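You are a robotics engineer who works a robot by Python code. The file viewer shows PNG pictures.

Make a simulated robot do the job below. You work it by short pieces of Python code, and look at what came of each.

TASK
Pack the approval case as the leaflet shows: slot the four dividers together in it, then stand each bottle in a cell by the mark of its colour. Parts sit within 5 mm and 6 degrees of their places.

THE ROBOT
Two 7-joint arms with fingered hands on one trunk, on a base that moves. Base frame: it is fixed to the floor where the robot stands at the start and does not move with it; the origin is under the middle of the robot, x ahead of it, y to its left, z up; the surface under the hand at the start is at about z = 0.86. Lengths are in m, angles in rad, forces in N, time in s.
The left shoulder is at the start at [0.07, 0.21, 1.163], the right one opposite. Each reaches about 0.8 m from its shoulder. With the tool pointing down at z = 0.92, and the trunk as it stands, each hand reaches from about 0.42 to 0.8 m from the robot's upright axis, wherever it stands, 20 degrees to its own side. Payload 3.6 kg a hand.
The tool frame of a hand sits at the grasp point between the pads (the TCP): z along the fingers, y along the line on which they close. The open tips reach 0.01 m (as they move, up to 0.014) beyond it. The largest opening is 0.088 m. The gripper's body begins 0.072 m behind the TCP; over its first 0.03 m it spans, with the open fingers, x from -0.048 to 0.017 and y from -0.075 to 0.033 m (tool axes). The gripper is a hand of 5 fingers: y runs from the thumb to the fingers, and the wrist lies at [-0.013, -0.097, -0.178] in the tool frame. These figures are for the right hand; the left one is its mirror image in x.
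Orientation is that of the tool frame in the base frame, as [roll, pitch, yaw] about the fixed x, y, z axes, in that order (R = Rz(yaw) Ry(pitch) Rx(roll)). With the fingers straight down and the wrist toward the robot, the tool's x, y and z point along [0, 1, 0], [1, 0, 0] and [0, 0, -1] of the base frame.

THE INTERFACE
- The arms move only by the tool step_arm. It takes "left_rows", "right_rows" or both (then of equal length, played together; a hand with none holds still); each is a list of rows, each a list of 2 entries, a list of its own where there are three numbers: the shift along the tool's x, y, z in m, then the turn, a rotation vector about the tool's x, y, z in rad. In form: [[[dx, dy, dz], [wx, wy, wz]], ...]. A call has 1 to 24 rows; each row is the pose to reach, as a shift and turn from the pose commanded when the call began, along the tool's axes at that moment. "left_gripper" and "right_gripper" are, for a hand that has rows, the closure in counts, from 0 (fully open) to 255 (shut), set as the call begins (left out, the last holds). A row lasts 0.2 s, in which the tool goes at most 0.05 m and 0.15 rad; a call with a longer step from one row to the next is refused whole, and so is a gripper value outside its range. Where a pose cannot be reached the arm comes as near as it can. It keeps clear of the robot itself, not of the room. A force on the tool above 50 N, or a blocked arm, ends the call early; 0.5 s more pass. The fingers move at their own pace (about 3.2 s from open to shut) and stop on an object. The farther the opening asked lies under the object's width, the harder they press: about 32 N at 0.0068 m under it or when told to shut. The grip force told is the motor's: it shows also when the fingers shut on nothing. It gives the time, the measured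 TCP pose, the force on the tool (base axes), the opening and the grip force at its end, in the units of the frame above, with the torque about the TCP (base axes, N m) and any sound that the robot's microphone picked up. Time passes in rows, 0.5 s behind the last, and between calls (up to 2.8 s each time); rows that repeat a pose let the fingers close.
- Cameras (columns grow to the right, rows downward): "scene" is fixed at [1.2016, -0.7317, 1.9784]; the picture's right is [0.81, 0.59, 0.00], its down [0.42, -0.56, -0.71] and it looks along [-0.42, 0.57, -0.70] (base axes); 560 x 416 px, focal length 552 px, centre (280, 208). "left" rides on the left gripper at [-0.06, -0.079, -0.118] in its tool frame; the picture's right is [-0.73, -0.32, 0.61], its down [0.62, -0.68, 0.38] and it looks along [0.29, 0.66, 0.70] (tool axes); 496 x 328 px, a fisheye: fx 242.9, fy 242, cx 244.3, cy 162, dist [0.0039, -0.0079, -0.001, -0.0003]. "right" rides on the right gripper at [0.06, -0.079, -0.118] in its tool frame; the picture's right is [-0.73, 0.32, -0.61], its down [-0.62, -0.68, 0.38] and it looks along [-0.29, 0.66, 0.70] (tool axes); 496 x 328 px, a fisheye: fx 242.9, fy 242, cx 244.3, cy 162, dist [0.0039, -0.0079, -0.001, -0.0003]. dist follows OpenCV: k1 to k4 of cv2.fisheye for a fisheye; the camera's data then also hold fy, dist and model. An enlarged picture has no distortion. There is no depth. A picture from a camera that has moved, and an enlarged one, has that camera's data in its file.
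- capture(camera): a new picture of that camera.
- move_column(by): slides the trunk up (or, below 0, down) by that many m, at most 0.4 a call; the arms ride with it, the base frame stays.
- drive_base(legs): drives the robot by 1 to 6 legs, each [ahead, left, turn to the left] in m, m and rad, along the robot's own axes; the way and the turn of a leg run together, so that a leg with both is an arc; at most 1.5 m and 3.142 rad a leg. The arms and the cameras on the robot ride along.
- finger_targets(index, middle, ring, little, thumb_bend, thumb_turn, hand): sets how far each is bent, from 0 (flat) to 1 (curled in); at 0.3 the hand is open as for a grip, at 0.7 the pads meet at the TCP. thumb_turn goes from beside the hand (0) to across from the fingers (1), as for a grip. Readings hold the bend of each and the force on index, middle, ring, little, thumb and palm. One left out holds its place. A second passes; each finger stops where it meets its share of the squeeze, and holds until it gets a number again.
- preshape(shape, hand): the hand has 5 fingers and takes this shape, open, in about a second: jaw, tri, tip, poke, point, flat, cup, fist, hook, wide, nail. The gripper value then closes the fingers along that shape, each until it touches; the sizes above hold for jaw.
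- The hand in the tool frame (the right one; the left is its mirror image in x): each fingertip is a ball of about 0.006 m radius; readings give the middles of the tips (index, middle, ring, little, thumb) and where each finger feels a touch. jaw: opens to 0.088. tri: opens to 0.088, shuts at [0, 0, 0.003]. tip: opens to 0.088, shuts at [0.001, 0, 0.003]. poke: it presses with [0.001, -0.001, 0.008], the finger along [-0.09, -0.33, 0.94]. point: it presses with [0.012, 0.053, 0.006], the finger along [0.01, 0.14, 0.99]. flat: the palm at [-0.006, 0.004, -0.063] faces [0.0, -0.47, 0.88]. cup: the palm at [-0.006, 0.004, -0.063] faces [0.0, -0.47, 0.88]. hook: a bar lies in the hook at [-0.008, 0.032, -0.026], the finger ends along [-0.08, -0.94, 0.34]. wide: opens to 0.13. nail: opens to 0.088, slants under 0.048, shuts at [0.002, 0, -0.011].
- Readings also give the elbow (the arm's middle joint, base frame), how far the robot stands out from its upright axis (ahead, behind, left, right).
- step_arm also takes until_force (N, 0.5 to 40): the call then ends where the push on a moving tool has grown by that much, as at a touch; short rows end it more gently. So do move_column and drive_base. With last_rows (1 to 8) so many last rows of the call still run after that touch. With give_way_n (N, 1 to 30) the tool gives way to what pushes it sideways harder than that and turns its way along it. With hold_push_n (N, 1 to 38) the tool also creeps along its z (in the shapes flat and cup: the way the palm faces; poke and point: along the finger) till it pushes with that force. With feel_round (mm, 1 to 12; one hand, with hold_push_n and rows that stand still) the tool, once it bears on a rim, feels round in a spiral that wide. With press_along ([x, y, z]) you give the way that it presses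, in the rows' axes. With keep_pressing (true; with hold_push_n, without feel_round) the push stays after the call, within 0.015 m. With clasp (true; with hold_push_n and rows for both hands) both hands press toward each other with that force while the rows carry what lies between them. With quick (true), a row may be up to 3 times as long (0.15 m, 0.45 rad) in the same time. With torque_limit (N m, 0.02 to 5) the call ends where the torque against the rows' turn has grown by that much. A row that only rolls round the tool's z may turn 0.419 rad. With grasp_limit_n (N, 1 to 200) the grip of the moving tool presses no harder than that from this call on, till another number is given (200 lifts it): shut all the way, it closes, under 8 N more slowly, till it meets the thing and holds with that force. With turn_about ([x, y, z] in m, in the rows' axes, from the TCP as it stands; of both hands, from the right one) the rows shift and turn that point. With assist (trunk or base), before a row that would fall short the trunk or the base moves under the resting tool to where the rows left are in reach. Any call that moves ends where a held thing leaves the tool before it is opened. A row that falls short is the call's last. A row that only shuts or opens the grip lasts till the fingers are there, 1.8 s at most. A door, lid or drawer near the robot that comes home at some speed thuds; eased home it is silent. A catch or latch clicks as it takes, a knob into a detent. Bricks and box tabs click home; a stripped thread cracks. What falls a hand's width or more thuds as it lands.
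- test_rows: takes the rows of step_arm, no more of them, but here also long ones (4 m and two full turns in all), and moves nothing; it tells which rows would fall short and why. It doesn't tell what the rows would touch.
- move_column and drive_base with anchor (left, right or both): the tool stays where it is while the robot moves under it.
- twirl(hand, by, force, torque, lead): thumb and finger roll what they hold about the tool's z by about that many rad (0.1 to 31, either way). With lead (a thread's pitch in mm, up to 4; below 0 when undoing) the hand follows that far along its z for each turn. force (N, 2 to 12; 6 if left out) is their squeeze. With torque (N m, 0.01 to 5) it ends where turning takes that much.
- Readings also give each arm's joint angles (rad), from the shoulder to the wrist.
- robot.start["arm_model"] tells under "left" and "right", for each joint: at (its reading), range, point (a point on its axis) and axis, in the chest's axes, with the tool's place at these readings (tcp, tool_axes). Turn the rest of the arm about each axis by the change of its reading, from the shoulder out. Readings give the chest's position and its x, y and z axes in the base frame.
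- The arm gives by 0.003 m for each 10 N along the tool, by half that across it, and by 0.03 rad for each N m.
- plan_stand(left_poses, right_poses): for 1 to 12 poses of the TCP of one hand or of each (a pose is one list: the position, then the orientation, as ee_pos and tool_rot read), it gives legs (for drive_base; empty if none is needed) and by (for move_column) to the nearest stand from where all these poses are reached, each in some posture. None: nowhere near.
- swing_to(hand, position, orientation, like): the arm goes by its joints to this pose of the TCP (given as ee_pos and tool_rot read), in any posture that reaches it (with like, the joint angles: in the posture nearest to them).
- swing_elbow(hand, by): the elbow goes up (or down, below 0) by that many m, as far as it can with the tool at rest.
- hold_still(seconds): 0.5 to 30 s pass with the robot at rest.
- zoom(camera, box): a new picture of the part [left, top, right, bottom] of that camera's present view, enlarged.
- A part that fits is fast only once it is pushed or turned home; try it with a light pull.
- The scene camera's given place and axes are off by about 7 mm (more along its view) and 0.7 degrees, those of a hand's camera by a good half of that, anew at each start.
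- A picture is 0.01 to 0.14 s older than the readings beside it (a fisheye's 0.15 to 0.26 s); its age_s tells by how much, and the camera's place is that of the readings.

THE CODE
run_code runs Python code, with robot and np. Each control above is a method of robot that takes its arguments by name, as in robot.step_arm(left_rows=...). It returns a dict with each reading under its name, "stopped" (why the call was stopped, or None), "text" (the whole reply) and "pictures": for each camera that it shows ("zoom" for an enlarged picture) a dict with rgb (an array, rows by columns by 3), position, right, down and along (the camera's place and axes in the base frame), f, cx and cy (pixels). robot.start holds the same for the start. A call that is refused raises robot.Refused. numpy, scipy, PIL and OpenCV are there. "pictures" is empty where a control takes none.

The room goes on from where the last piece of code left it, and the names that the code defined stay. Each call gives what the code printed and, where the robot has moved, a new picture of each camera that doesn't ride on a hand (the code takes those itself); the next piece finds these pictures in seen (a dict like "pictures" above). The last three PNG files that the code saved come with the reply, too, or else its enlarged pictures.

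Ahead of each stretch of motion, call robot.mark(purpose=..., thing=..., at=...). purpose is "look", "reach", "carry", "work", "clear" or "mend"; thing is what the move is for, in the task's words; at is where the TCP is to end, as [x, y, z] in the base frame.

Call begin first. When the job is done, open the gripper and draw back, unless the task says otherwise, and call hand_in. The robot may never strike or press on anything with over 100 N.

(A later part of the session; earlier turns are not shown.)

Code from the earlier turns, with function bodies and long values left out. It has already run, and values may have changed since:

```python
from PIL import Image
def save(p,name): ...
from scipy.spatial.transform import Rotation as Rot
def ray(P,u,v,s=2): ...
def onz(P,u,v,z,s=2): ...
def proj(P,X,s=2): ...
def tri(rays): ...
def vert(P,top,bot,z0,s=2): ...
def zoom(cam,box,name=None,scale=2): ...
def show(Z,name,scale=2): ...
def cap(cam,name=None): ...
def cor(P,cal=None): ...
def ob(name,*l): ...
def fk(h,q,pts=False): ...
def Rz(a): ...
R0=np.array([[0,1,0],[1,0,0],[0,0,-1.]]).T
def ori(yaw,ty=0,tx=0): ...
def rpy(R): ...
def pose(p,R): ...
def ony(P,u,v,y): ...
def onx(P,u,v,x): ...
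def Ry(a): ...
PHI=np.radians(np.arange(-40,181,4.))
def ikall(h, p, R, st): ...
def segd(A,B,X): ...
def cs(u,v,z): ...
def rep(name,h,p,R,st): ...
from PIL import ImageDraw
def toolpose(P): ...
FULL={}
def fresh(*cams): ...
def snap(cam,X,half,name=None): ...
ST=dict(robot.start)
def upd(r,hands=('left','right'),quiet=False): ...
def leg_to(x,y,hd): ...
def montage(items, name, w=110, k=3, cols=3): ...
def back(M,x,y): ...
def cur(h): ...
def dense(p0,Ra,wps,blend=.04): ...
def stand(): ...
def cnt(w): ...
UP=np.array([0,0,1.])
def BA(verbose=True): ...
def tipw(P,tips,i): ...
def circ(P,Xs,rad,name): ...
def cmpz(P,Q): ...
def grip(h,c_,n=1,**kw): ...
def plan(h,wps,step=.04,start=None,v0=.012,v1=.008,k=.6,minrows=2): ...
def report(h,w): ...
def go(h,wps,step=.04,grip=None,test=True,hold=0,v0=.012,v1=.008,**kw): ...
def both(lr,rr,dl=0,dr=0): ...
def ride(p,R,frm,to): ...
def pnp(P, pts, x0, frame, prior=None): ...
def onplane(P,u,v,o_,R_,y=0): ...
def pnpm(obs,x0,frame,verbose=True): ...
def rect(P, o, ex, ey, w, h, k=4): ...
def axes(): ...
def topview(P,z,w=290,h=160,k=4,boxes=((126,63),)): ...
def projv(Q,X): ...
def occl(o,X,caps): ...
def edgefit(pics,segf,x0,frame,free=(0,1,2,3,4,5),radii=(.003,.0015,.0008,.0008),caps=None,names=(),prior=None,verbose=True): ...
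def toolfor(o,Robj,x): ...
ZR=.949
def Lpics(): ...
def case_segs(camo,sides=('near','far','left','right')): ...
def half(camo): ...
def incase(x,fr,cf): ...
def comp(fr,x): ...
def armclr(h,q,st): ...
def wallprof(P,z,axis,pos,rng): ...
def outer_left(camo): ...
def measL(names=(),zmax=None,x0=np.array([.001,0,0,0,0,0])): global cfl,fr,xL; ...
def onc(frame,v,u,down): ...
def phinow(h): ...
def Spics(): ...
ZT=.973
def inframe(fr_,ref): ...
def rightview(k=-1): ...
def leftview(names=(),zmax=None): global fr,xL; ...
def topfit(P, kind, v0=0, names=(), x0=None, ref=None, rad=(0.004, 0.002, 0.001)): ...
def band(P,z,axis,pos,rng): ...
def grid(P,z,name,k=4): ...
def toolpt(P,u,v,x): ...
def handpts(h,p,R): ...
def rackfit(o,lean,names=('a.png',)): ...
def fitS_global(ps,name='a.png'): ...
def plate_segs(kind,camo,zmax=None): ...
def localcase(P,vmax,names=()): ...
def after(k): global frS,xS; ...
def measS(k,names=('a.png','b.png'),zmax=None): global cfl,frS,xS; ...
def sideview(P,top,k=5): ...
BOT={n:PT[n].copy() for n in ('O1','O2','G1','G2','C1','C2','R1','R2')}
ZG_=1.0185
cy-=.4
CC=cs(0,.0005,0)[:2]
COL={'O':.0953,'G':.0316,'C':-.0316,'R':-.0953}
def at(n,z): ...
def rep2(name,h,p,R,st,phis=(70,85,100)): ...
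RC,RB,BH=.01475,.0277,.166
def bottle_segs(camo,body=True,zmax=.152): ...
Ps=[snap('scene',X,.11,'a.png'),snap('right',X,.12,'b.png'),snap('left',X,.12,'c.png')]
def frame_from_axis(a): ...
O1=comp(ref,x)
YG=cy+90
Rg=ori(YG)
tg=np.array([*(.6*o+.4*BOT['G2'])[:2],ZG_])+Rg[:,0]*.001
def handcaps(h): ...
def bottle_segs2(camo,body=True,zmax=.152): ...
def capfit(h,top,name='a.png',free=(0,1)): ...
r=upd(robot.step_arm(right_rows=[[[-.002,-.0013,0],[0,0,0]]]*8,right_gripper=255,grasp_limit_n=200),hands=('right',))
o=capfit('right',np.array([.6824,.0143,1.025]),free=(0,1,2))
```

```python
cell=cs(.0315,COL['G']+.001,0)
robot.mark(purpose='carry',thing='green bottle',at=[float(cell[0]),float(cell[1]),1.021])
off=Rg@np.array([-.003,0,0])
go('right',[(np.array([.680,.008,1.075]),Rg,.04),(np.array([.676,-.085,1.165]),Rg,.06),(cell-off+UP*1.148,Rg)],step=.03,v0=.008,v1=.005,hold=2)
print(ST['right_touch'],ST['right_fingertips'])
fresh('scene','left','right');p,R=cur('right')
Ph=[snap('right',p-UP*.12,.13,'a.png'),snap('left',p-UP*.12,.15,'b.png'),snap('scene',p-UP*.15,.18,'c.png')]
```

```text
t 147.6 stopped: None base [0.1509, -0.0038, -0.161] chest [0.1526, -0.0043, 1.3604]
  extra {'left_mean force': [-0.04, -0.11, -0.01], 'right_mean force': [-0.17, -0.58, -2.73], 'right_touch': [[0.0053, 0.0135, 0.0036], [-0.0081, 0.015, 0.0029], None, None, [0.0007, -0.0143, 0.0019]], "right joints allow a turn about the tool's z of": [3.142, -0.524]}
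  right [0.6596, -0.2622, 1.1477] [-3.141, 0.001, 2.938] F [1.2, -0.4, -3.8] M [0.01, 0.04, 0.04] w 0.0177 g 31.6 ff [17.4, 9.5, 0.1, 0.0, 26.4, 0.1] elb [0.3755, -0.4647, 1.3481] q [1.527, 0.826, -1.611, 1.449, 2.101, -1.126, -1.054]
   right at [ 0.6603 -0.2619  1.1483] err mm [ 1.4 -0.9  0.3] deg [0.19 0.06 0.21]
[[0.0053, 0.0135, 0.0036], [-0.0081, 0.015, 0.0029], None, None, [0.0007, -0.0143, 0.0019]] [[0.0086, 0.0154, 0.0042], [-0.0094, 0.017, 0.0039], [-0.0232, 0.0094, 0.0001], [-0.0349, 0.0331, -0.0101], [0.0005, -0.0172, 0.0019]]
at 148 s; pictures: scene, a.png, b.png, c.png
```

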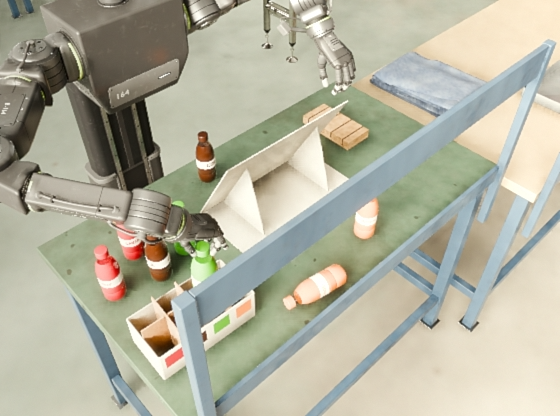

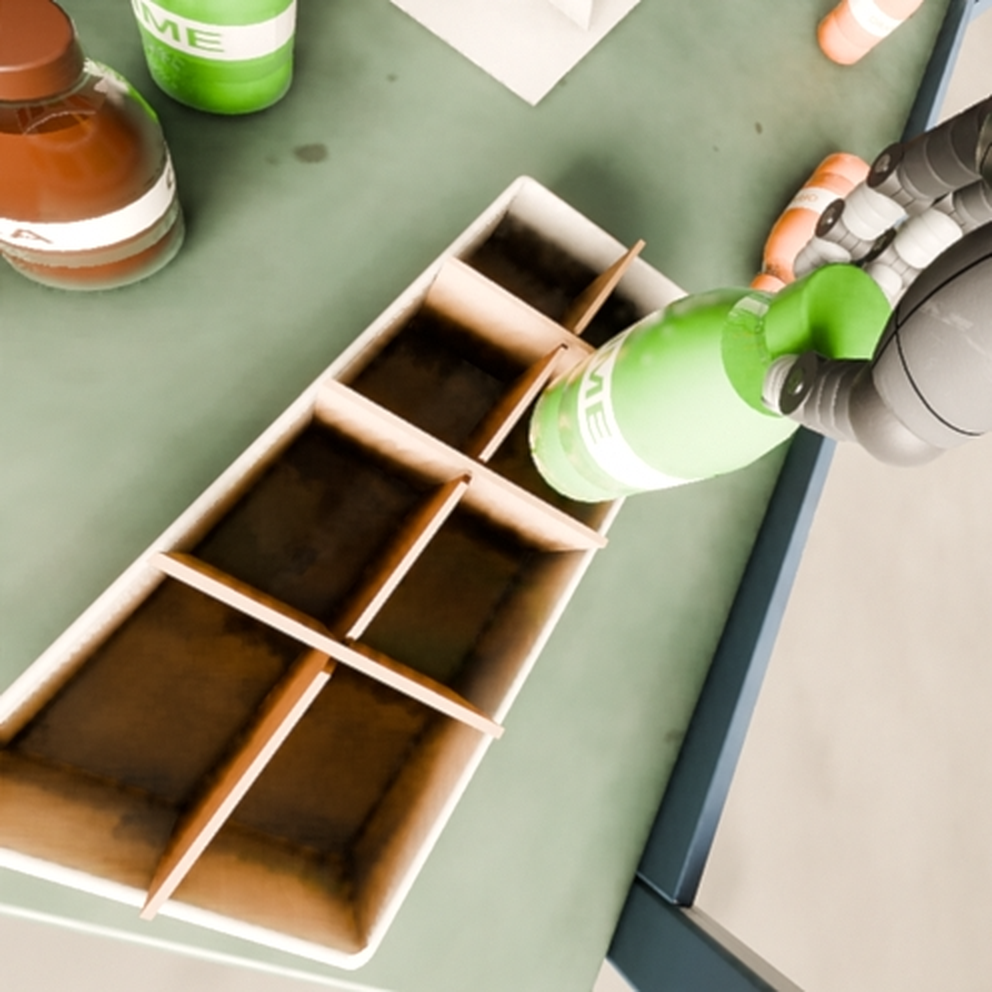

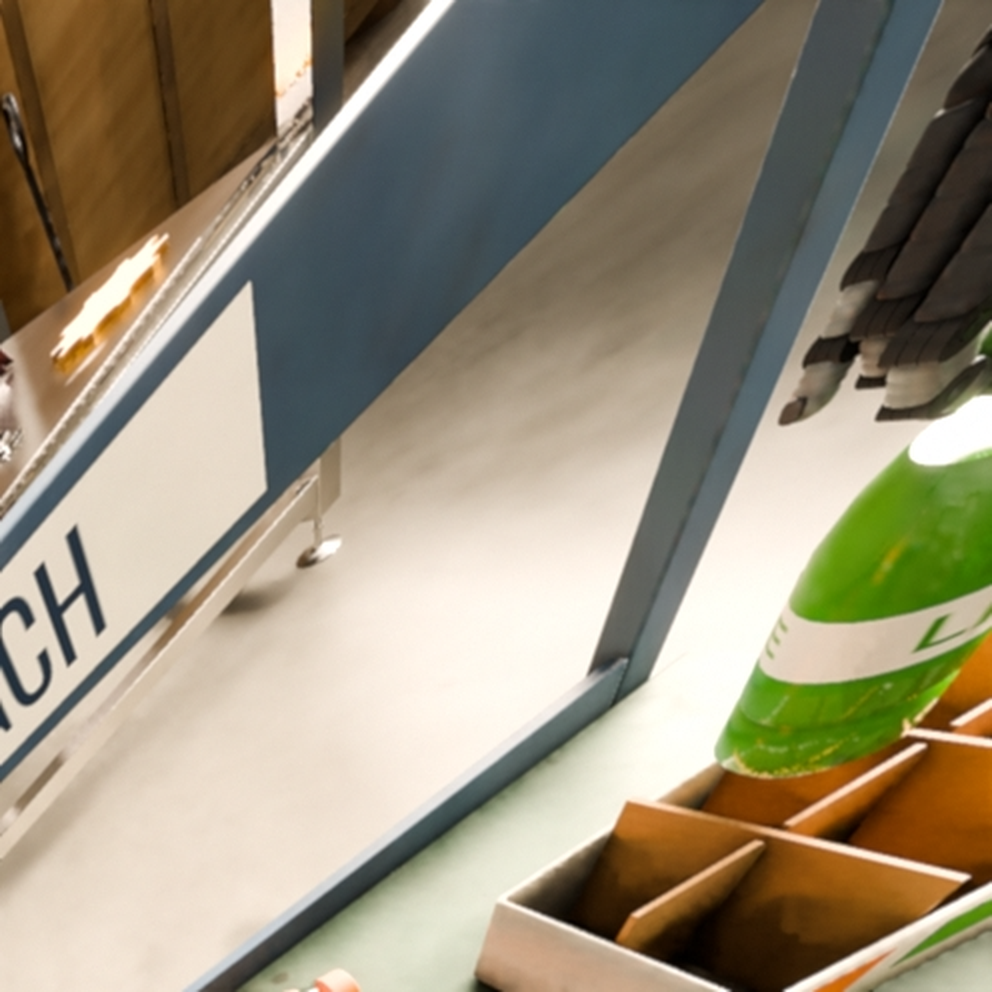

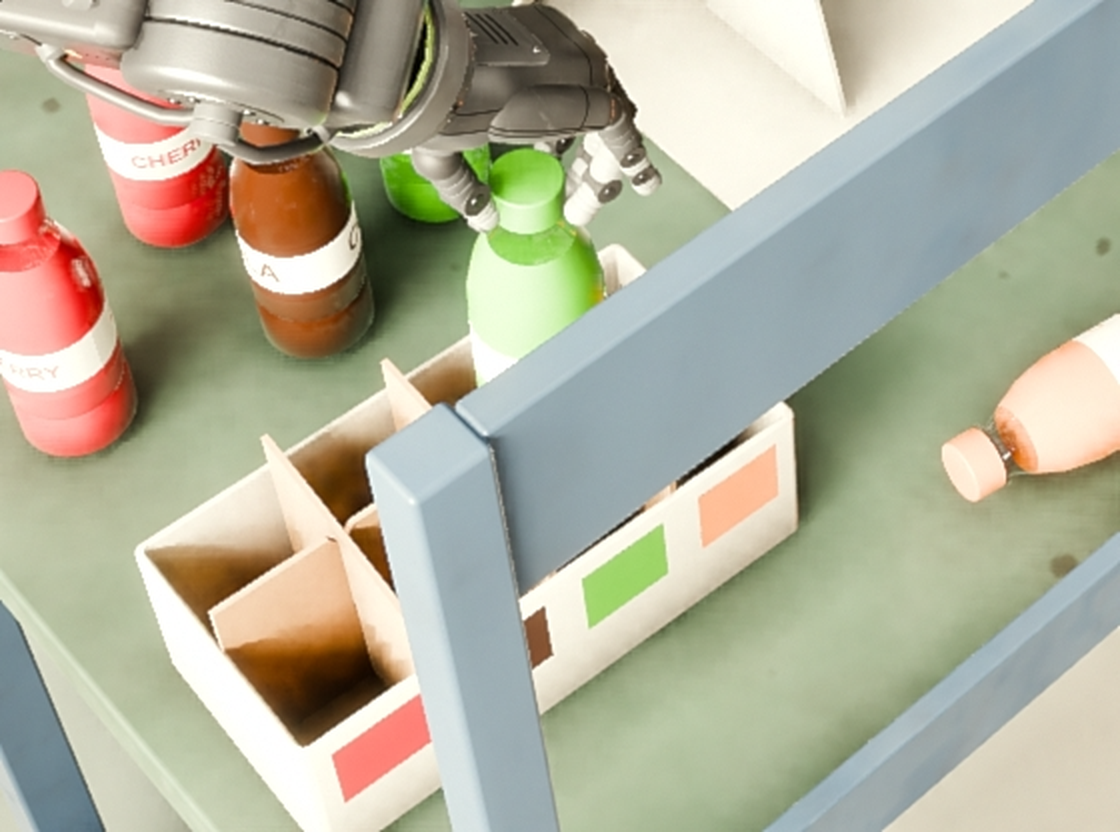

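```python
def heldfit(h,others=(),names=('a.png',),cap=(-.0022,.0005,-.0075),x0=None,radii=(.004,.002,.001,.0008),pw=(700,700,700)):
    fresh('left','right');p,R=toolpose(FULL[h]);m=np.array([1 if h=='right' else -1,1,1])
    P=snap(h,p-UP*.1,.085);PP=[P]+[snap(c_,p-UP*.08,.1) for c_ in others];p,R=toolpose(P);ref=(p+R@(m*cap),R)
    x=edgefit(PP,lambda c_:bottle_segs2(c_,True),np.zeros(6) if x0 is None else x0,ref,free=(0,1,2,3,4),radii=radii,names=names,prior=lambda x:x[:3]*np.array(pw))
    o,Rb=comp(ref,x);a=Rb[:,2];foot=o+a*BH
    print('  top',np.round(tocase(o)*1000,1),'foot',np.round(tocase(foot)*1000,1),'tilt u,v deg',np.round(np.degrees([a@axes()[0],a@axes()[1]]),2))
    return dict(P=P,o=o,a=a,foot=foot,p=p,R=R)
def tocase(X):
    U,V=axes();d=np.array(X)-[*CC,0];return np.array([d@U,d@V,d[2]])
def cellview(B,u,v,name,k=8,w=110):
    U,V=axes();ims=[]
    for z in (ZT,ZR):
        im=Image.fromarray(rect(B['P'],cs(u,v,z),-V,-U,w,w,k));d=ImageDraw.Draw(im);f=tocase(B['foot'])
        cx,cy_=(w/2-(f[1]-v)*1000)*k,(w/2-(f[0]-u)*1000)*k;r=RB*1000*k
        d.ellipse([cx-r,cy_-r,cx+r,cy_+r],outline=(0,0,255),width=1)
        d.rectangle([(w/2-30)*k,(w/2-30)*k,(w/2+30)*k,(w/2+30)*k],outline=(255,0,0));ims.append(np.array(im))
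    Image.fromarray(np.concatenate(ims,1)).save(name)
B=heldfit('right');B2=heldfit('right',others=('left','scene'),names=(None,'c.png'));cellview(B,.0315,COL['G']+.001,'b.png')
```

```text
fit mm [ 1.2 -0.  -1.7] deg [1.4  0.75 0.  ] n [108] med res 0.13
  top [  31.2   32.5 1157.6] foot [ 28.7  28.9 991.6] tilt u,v deg [-0.85 -1.23]
fit mm [ 0.5  1.2 -0.3] deg [2.16 1.14 0.  ] n [98, 52, 16] med res 0.19
  top [  31.8   33.7 1156.2] foot [ 28.3  27.9 990.3] tilt u,v deg [-1.23 -1.99]
at 148 s; pictures: a.png, c.png, b.png
```

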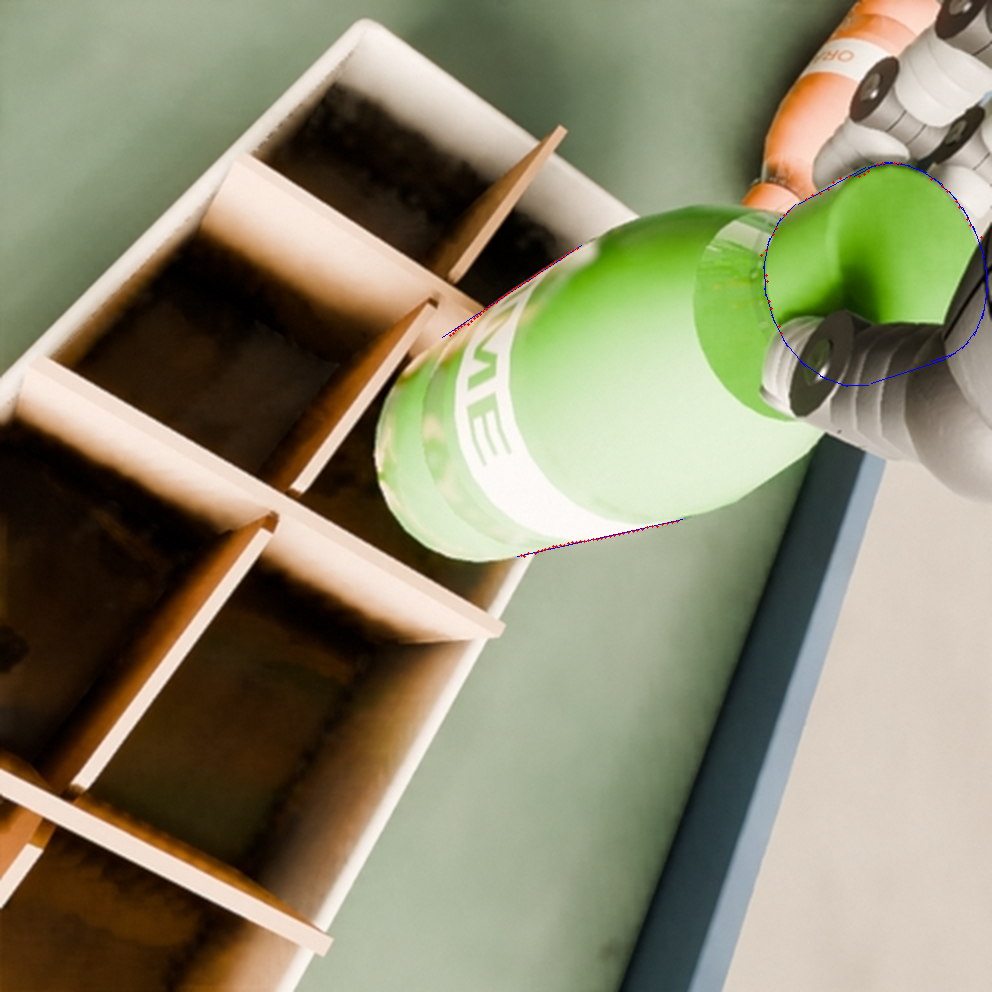

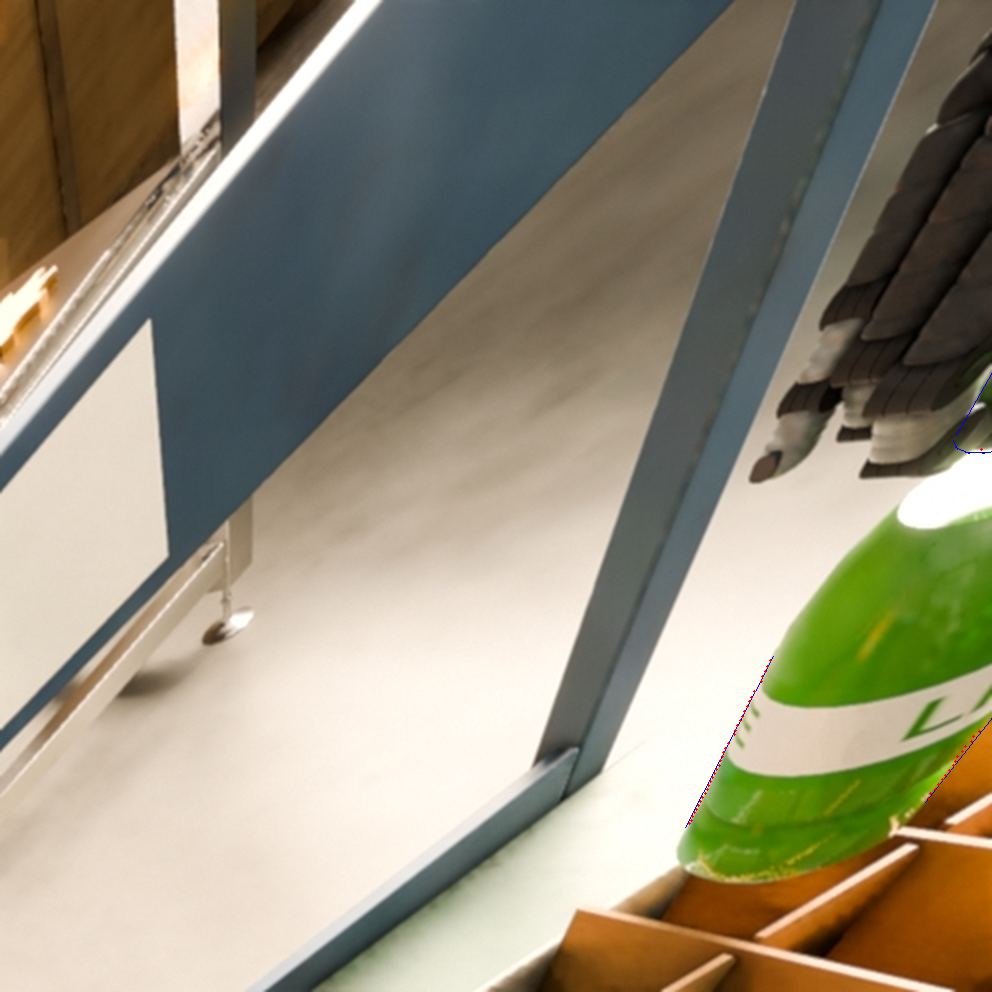

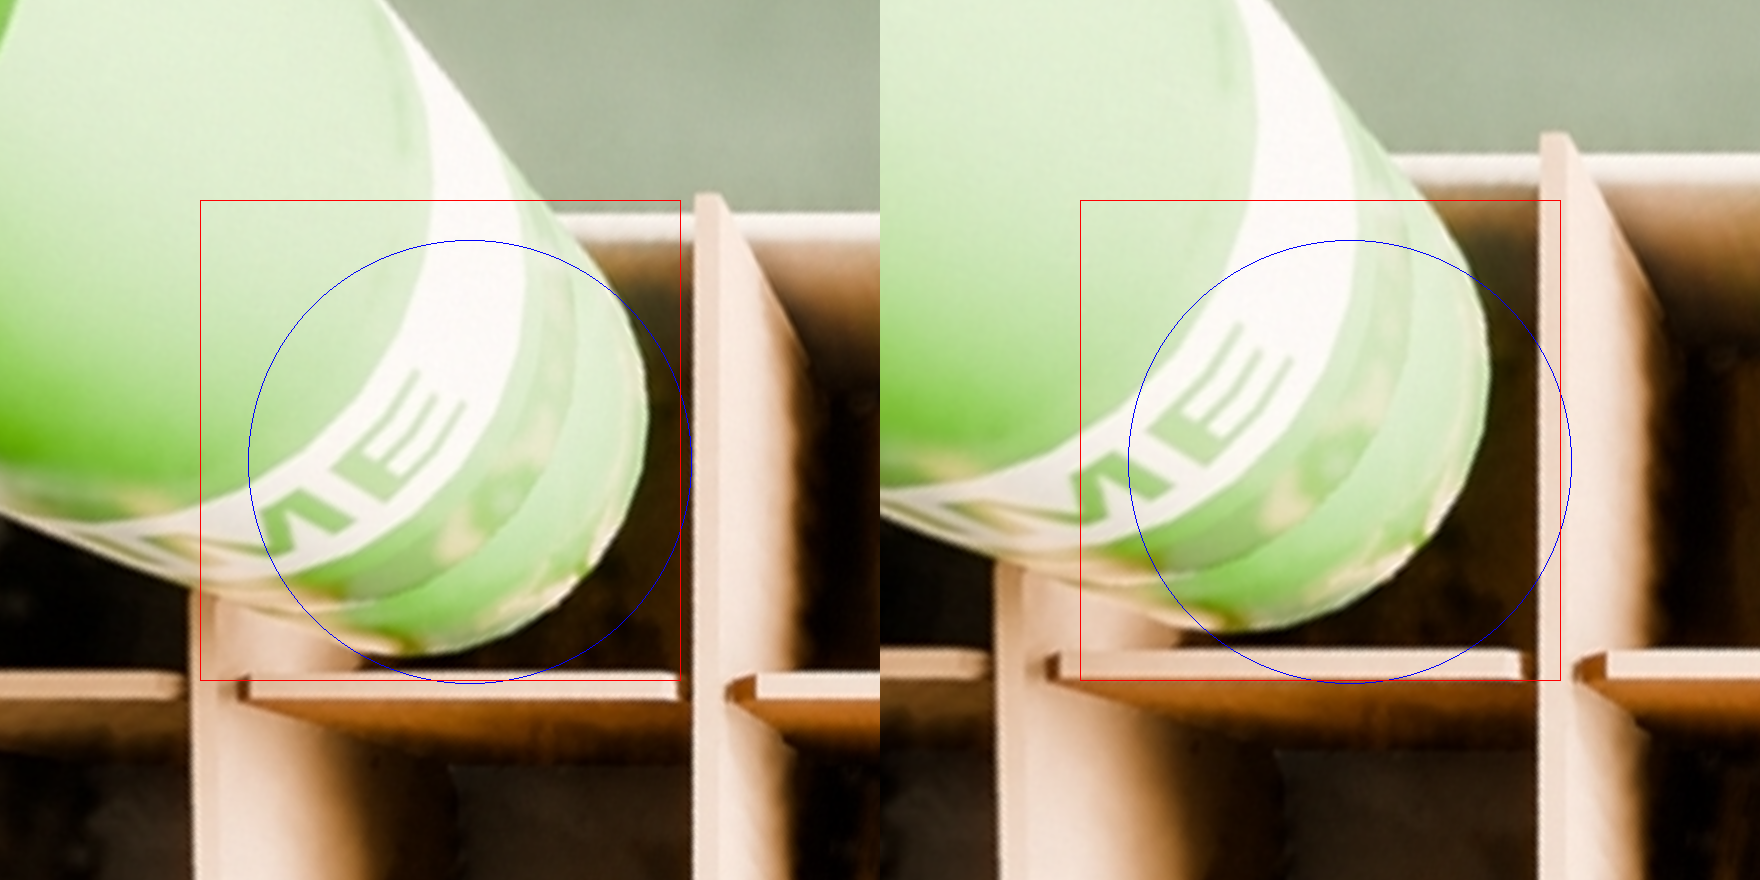

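```python
def upright(B,u,v,a=None):
    a=B['a'] if a is None else a;w=np.cross(a,-UP);Rc=Rot.from_rotvec(w/max(np.linalg.norm(w),1e-9)*np.arcsin(np.linalg.norm(w))).as_matrix()
    return (lambda zf:cs(u,v,zf)+Rc@(B['p']-B['foot'])),Rc@B['R']
def torows(h,poses):
    p0,Ra=cur(h);return [[list(map(float,Ra.T@(p-p0))),list(map(float,Rot.from_matrix(Ra.T@R).as_rotvec()))] for p,R in poses]
def insert(h,B,u,v,zend=.8615,a=None,F=3.5):
    f,Rn=upright(B,u,v,a);z0=B['foot'][2];p0,Ra=B['p'],B['R'];rv=Rot.from_matrix(Ra.T@Rn).as_rotvec();ps=[]
    z1=min(z0-.004,.981)
    for t,s in ((.35,.15),(.75,.4),(1,.7),(1,1)):
        q=p0+(f(z0)-p0)*t;q[2]=f(z0+(z1-z0)*s)[2];ps.append((q,Ra@Rot.from_rotvec(rv*t).as_matrix()))
    zs=[z for z in (.977,.9735,.97,.965) if z<z1-.002];zs+=list(np.linspace(min(z1,.965),zend+.009,8)[1:])+[zend+.005,zend+.002,zend]
    ps+=[(f(z),Rn) for z in zs]
    rows=[[list(map(float,Ra.T@(p-p0))),list(map(float,Rot.from_matrix(Ra.T@R).as_rotvec()))] for p,R in ps]
    t=robot.test_rows(**{h+'_rows':rows})['text'];assert t.startswith('every row'),t
    r=upd(robot.step_arm(**{h+'_rows':rows},until_force=F),hands=(h,));report(h,ps[-1]);return r
r=insert('right',B,.033,.031,a=(B['a']+B2['a'])/2)
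fresh('scene','left','right');p,R=cur('right');snap('right',p-UP*.06,.1,'a.png');snap('left',p-UP*.06,.13,'b.png');snap('scene',cs(0,0,.95),.18,'c.png')
```

```text
t 154.2 stopped: stopped in row 18 (right hand): the force on the tool changed by as much as was asked; the commanded pose now lies on the row's line, as far along as the tool got base [0.1509, -0.0038, -0.161] chest [0.153, -0.0042, 1.3609]
  extra {'right_touch': [[0.0031, 0.0132, 0.0025], [-0.0089, 0.0145, 0.0024], None, None, [0.0, -0.0136, 0.0015]], "right joints allow a turn about the tool's z of": [0.524, -0.698], 'stopped in row 18 (right hand)': "the force on the tool changed by as much as was asked; the commanded pose now lies on the row's line, as far along as the tool got"}
  right [0.663, -0.2669, 1.0214] [3.114, 0.02, 2.937] F [0.4, 0.3, -1.2] M [-0.02, -0.01, -0.01] w 0.0186 g 32.4 ff [18.9, 13.4, 0.0, 0.0, 29.3, 0.1] elb [0.3798, -0.4487, 1.2911] q [1.285, 0.761, -1.637, 1.297, 2.11, -0.941, -1.293]
   right at [ 0.6619 -0.2655  1.023 ] err mm [ 0.6 -1.1  4.8] deg [-0.12 -0.24  0.04]
at 154 s; pictures: scene, a.png, b.png, c.png
```

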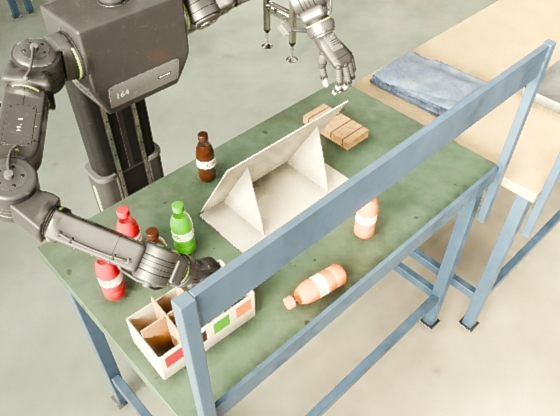

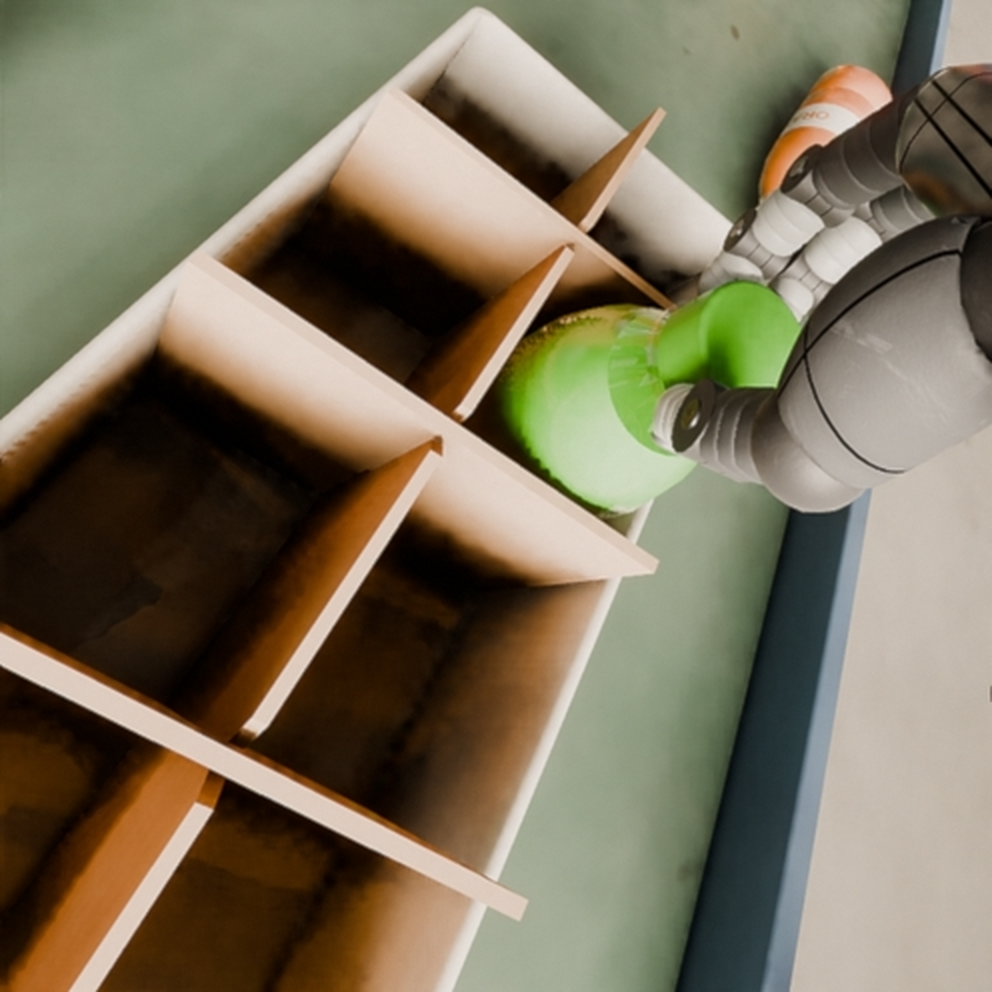

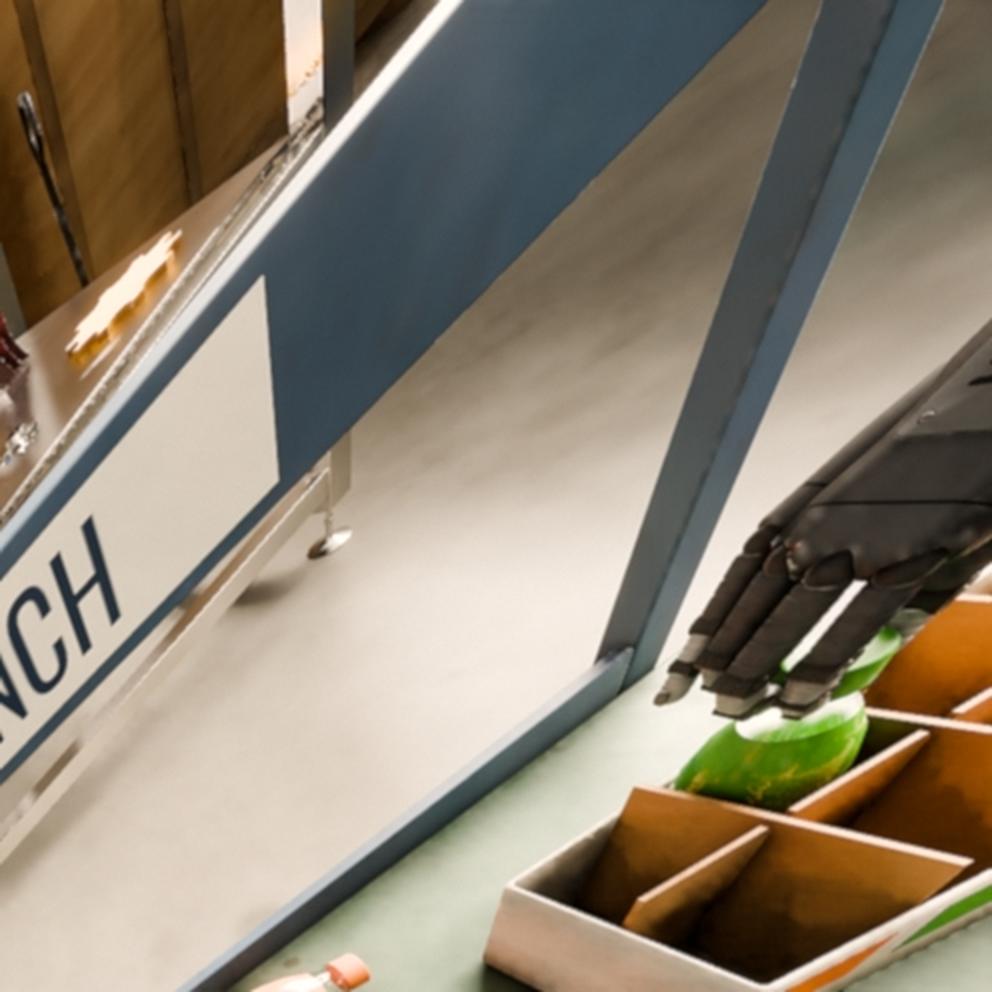

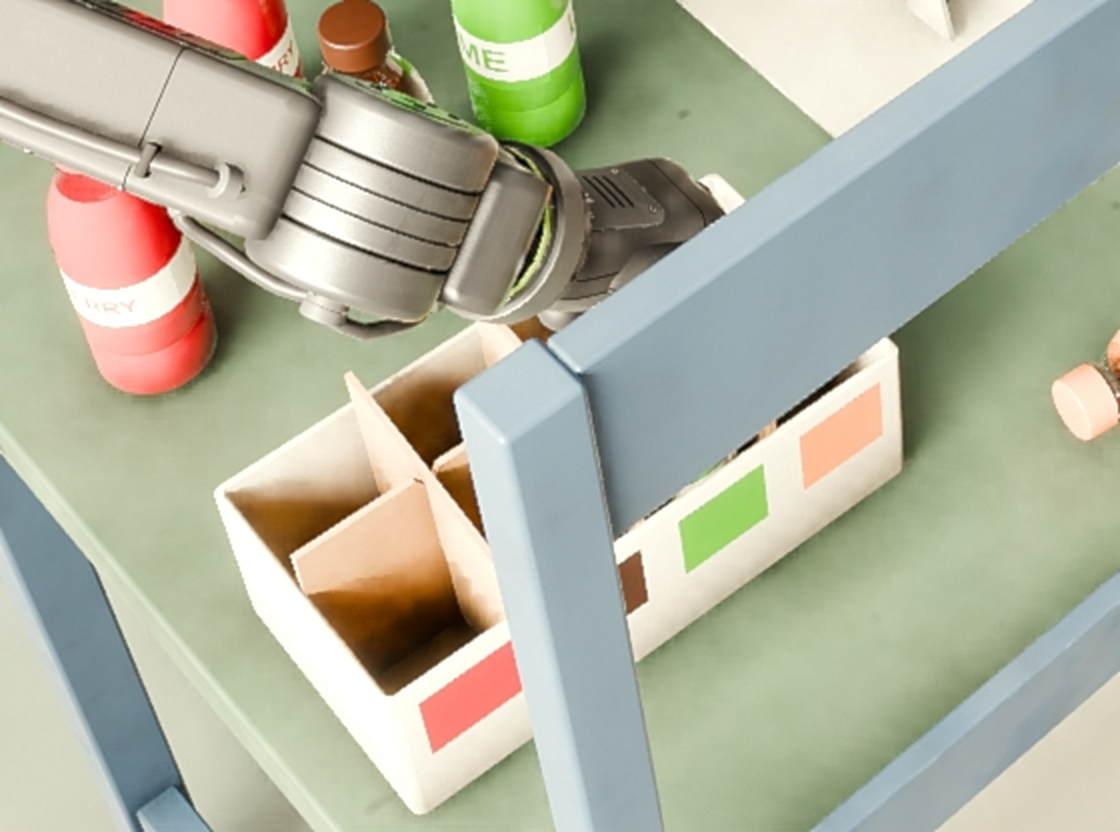

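```python
Rr=cor(Ps[1]);L=cor(Ps[2]);S=cor(Ps[0])
def plane(P,a_,b_):
    o,d1=ray(P,*a_);_,d2=ray(P,*b_);n=np.cross(d1,d2);return o,n/np.linalg.norm(n)
print('foot of rail',onz(Rr,553,2,.86),onz(Rr,860,720,.86),onz(L,2,660,.86),onz(L,838,33,.86))
for z in (.88,.89,.9,.91): print(z,onz(Rr,617,2,z),onz(Rr,937,712,z),onz(L,2,592,z),onz(L,797,2,z),onz(S,445,830,z),onz(S,1118,265,z))
aO=O1[1][:,2].copy();aO[2]=0;aO/=np.linalg.norm(aO);YO=np.degrees(np.arctan2(aO[1],aO[0]))-90;pO=O1[0]+aO*.009;pO[2]=.8905
st=stand()
for dz in (0,-.04,-.07,-.1):
    s2=(*st[:3],st[3]+dz);rep2('O1 %.2f'%dz,'right',pO,ori(YO),s2);r_=ikall('right',pO,ori(YO),s2)
    if r_ is not None:
        i=np.argmin(abs(np.degrees(PHI)-80));print('   E',r_['E'][i],'W',r_['W'],'q',r_['q'][i].round(2))
    rep2('  up','right',pO+UP*.14,ori(YO),s2)
    for u in (.032,-.032):
        rep2('  cell hi %.2f'%u,'right',cs(u,COL['O'],1.15),ori(cy),s2)
for u in (.032,-.032):
  for yw in (cy,cy-10,cy-30):
    rep2('L cell lo %.2f %d'%(u,yw),'left',cs(u,COL['O'],1.02),ori(yw),st)
rows,_=plan('right',[(cur('right')[0]+UP*.06,ori(YG)),(pO+UP*.16,ori(YO)),(pO,ori(YO))],step=.05);print(len(rows),robot.test_rows(right_rows=rows[-24:])['text'])
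```

```text
foot of rail [0.8943 0.1718 0.86  ] [ 0.8403 -0.1452  0.86  ] [0.8745 0.0712 0.86  ] [ 0.8214 -0.2498  0.86  ]
0.88 [0.907  0.1547 0.88  ] [ 0.8576 -0.1573  0.88  ] [0.8839 0.0535 0.88  ] [ 0.8293 -0.2423  0.88  ] [ 0.8355 -0.1467  0.88  ] [0.8786 0.1091 0.88  ]
0.89 [0.8976 0.1459 0.89  ] [ 0.85   -0.1543  0.89  ] [0.8779 0.0554 0.89  ] [ 0.8243 -0.2347  0.89  ] [ 0.8389 -0.1521  0.89  ] [0.8816 0.1014 0.89  ]
0.9 [0.8881 0.1371 0.9   ] [ 0.8424 -0.1514  0.9   ] [0.8718 0.0573 0.9   ] [ 0.8192 -0.2271  0.9   ] [ 0.8422 -0.1575  0.9   ] [0.8846 0.0937 0.9   ]
0.91 [0.8787 0.1283 0.91  ] [ 0.8349 -0.1484  0.91  ] [0.8657 0.0592 0.91  ] [ 0.8142 -0.2195  0.91  ] [ 0.8456 -0.1628  0.91  ] [0.8876 0.0861 0.91  ]
O1 0.00    d=0.59 mg 0.35 | phi -20..136 Ez 1.15..1.25 clr 0.081
      clr [0.128, 0.131, 0.132] hand [0.336 0.352 0.301 0.226 0.166 0.215]
   E [ 0.448  -0.2217  1.2007] W [ 0.6766 -0.0959  1.0683] q [ 1.02 -0.05 -1.61  0.64  0.53 -0.84  1.32]
  up       d=0.53 mg 0.46 | phi -12..144 Ez 1.15..1.39 clr 0.095
      clr [0.169, 0.175, 0.178] hand [0.27  0.292 0.254 0.2   0.177 0.183]
  cell hi 0.03 d=0.40 mg 0.37 | phi 88..140 Ez 1.34..1.52 clr 0.259
      clr [0.241, 0.241, 0.241] hand [0.217 0.253 0.245 0.238 0.259 0.185]
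  cell hi -0.03 d=0.33 mg 0.32 | phi 100..140 Ez 1.39..1.53 clr 0.247
      clr [0.218, 0.218, 0.219] hand [0.17  0.205 0.204 0.213 0.248 0.162]
O1 -0.04   d=0.57 mg 0.45 | phi -16..140 Ez 1.10..1.26 clr 0.084
      clr [0.139, 0.142, 0.142] hand [0.336 0.352 0.301 0.226 0.166 0.215]
   E [ 0.4547 -0.2536  1.1756] W [ 0.6766 -0.0959  1.0683] q [ 1.08  0.05 -1.59  0.87  0.54 -0.98  1.35]
  up       d=0.52 mg 0.43 | phi 64..148 Ez 1.20..1.39 clr 0.161
      clr [0.168, 0.174, 0.177] hand [0.27  0.292 0.254 0.2   0.177 0.183]
  cell hi 0.03 d=0.39 mg 0.39 | phi 92..144 Ez 1.33..1.51 clr 0.259
      clr [0.241, 0.241, 0.241] hand [0.217 0.253 0.245 0.238 0.259 0.185]
  cell hi -0.03 d=0.33 mg 0.31 | phi 100..144 Ez 1.37..1.53 clr 0.247
      clr [0.218, 0.219, 0.219] hand [0.17  0.205 0.204 0.213 0.248 0.162]
O1 -0.07   d=0.55 mg 0.46 | phi -12..140 Ez 1.07..1.26 clr 0.089
      clr [0.145, 0.147, 0.147] hand [0.336 0.352 0.301 0.226 0.166 0.215]
   E [ 0.4587 -0.2695  1.1579] W [ 0.6766 -0.0959  1.0683] q [ 1.12  0.1  -1.57  0.98  0.56 -1.06  1.35]
  up       d=0.51 mg 0.42 | phi 76..148 Ez 1.21..1.38 clr 0.166
      clr [0.168, 0.174, 0.177] hand [0.27  0.292 0.254 0.2   0.177 0.183]
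  cell hi 0.03 d=0.40 mg 0.38 | phi 96..144 Ez 1.33..1.49 clr 0.259
      clr [0.241, 0.241, 0.241] hand [0.217 0.253 0.245 0.238 0.259 0.185]
  cell hi -0.03 d=0.34 mg 0.34 | phi 104..144 Ez 1.37..1.51 clr 0.247
      clr [0.218, 0.219, 0.219] hand [0.17  0.205 0.204 0.213 0.248 0.162]
O1 -0.10   d=0.54 mg 0.47 | phi -12..140 Ez 1.04..1.25 clr 0.090
      clr [0.149, 0.15, 0.15] hand [0.336 0.352 0.301 0.226 0.166 0.215]
   E [ 0.4623 -0.2815  1.1407] W [ 0.6766 -0.0959  1.0683] q [ 1.17  0.14 -1.55  1.08  0.59 -1.13  1.34]
  up       d=0.51 mg 0.41 | phi 80..148 Ez 1.21..1.37 clr 0.167
      clr [0.167, 0.173, 0.176] hand [0.27  0.292 0.254 0.2   0.177 0.183]
  cell hi 0.03 d=0.40 mg 0.36 | phi 96..144 Ez 1.32..1.47 clr 0.259
      clr [0.241, 0.241, 0.241] hand [0.217 0.253 0.245 0.238 0.259 0.185]
  cell hi -0.03 d=0.34 mg 0.34 | phi 104..148 Ez 1.36..1.50 clr 0.247
      clr [0.218, 0.219, 0.219] hand [0.17  0.205 0.204 0.213 0.248 0.162]
L cell lo 0.03 -11 d=0.51 mg 0.33 | phi 0..4 Ez 1.13..1.13 clr 0.060 | phi 56..148 Ez 1.19..1.40 clr 0.072
      clr [0.083, 0.108, 0.125] hand [0.24  0.248 0.21  0.166 0.156 0.21 ]
L cell lo 0.03 -21 d=0.51 mg 0.39 | phi -4..148 Ez 1.13..1.40 clr 0.046
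      clr [0.082, 0.108, 0.123] hand [0.24  0.252 0.212 0.162 0.147 0.193]
L cell lo 0.03 -41 d=0.51 mg 0.51 | phi -8..144 Ez 1.12..1.40 clr 0.042
      clr [0.082, 0.113, 0.126] hand [0.24  0.259 0.217 0.161 0.139 0.159]
L cell lo -0.03 -11 d=0.47 mg 0.29 | phi 88..148 Ez 1.27..1.43 clr 0.100
      clr [0.074, 0.094, 0.112] hand [0.195 0.198 0.161 0.128 0.137 0.19 ]
L cell lo -0.03 -21 d=0.46 mg 0.36 | phi 68..152 Ez 1.21..1.44 clr 0.078
      clr [0.073, 0.091, 0.106] hand [0.195 0.203 0.163 0.122 0.123 0.174]
L cell lo -0.03 -41 d=0.45 mg 0.52 | phi -12..-4 Ez 1.09..1.09 clr 0.062 | phi 12..148 Ez 1.10..1.43 clr 0.051
      clr [0.072, 0.089, 0.099] hand [0.195 0.211 0.168 0.114 0.105 0.141]
18 every row is in reach
right fingertips at the last pose, as now bent (base frame): [[0.788, -0.115, 0.886], [0.785, -0.129, 0.886], [0.774, -0.14, 0.889], [0.792, -0.159, 0.899], [0.755, -0.11, 0.887]]
at 154 s; pictures: scene
```

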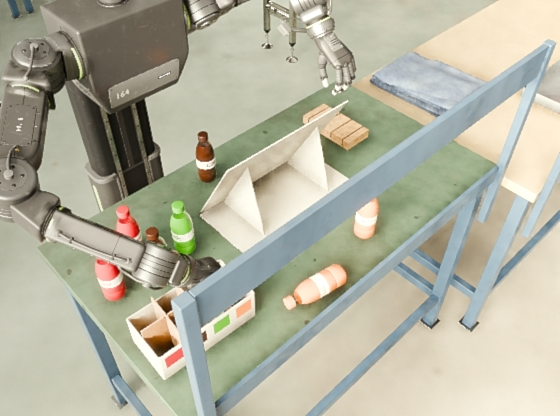

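```python
p,R=cur('right')
robot.mark(purpose='clear',thing='green bottle',at=list(map(float,p+UP*.05)))
grip('right',cnt(.048),1)
print(ST['right_width'])
assert ST['right_width']>.04
robot.mark(purpose='mend',thing='fallen orange bottle',at=list(map(float,pO)))
go('right',[(p+UP*.06,R,.025),(np.array([.745,-.155,1.07]),ori(10),.05),(pO+UP*.085,ori(YO))],step=.04,v0=.008,grip=cnt(.07))
upd(robot.preshape(shape='tip',hand='right'),hands=('right',));print(ST['right_fingertips'])
fresh('scene','left','right');snap('right',pO+UP*.04,.1,'a.png');snap('left',pO+UP*.05,.15,'b.png');snap('scene',cs(0,0,.95),.18,'c.png')
```

```text
t 156.1 stopped: None base [0.1509, -0.0038, -0.161] chest [0.153, -0.0029, 1.3603]
  extra {'left_mean force': [-0.02, -0.15, 0.11], 'right_mean force': [-0.12, 0.0, -0.06], "right joints allow a turn about the tool's z of": [0.524, -0.698]}
  right [0.6613, -0.2664, 1.0214] [3.114, 0.02, 2.937] F [-0.3, 0.1, -0.5] M [-0.02, 0.01, -0.01] w 0.0479 g 0.2 ff [0.0, 0.0, 0.0, 0.0, 0.0, 0.1] elb [0.3798, -0.4516, 1.2897] q [1.281, 0.763, -1.637, 1.297, 2.108, -0.939, -1.295]
  tips [[0.0046, 0.0305, 0.0034], [-0.009, 0.0299, 0.0021], [-0.0234, 0.03, 0.0009], [-0.0364, 0.0387, -0.0117], [-0.0003, -0.0312, 0.0018]]
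0.0479
t 160.2 stopped: None base [0.1509, -0.0038, -0.161] chest [0.1536, -0.002, 1.3612]
  extra {"right joints allow a turn about the tool's z of": [0.698, -0.698]}
  right [0.7741, -0.1141, 0.9753] [-3.139, 0.006, 1.254] F [-0.2, -0.1, 0.5] M [0.01, -0.01, 0.02] w 0.0686 g 0.0 ff [0.0, 0.0, 0.0, 0.0, 0.0, 0.0] elb [0.4801, -0.2715, 1.2844] q [1.344, 0.089, -1.943, 1.044, 0.834, -0.969, 1.531]
   right at [ 0.7742 -0.1149  0.9749] err mm [ 1.5 -0.8 -0.6] deg [-0.16  0.1  -0.02]
t 161.1 stopped: None base [0.1509, -0.0038, -0.161] chest [0.1535, -0.0024, 1.3612]
  right [0.7741, -0.1141, 0.9754] [-3.141, 0.006, 1.253] F [0.4, 0.2, 0.1] M [-0.01, 0.02, -0.01] w 0.0751 g 0.1 ff [0.0, 0.0, 0.0, 0.0, 0.1, 0.0] elb [0.4801, -0.2715, 1.2844] q [1.344, 0.089, -1.944, 1.044, 0.831, -0.969, 1.532]
[[0.0001, 0.0497, 0.0011], [-0.0079, -0.0031, -0.0381], [-0.0207, -0.0048, -0.0426], [-0.0312, -0.0081, -0.0471], [-0.001, -0.051, 0.0005]]
at 161 s; pictures: scene, a.png, b.png, c.png
```

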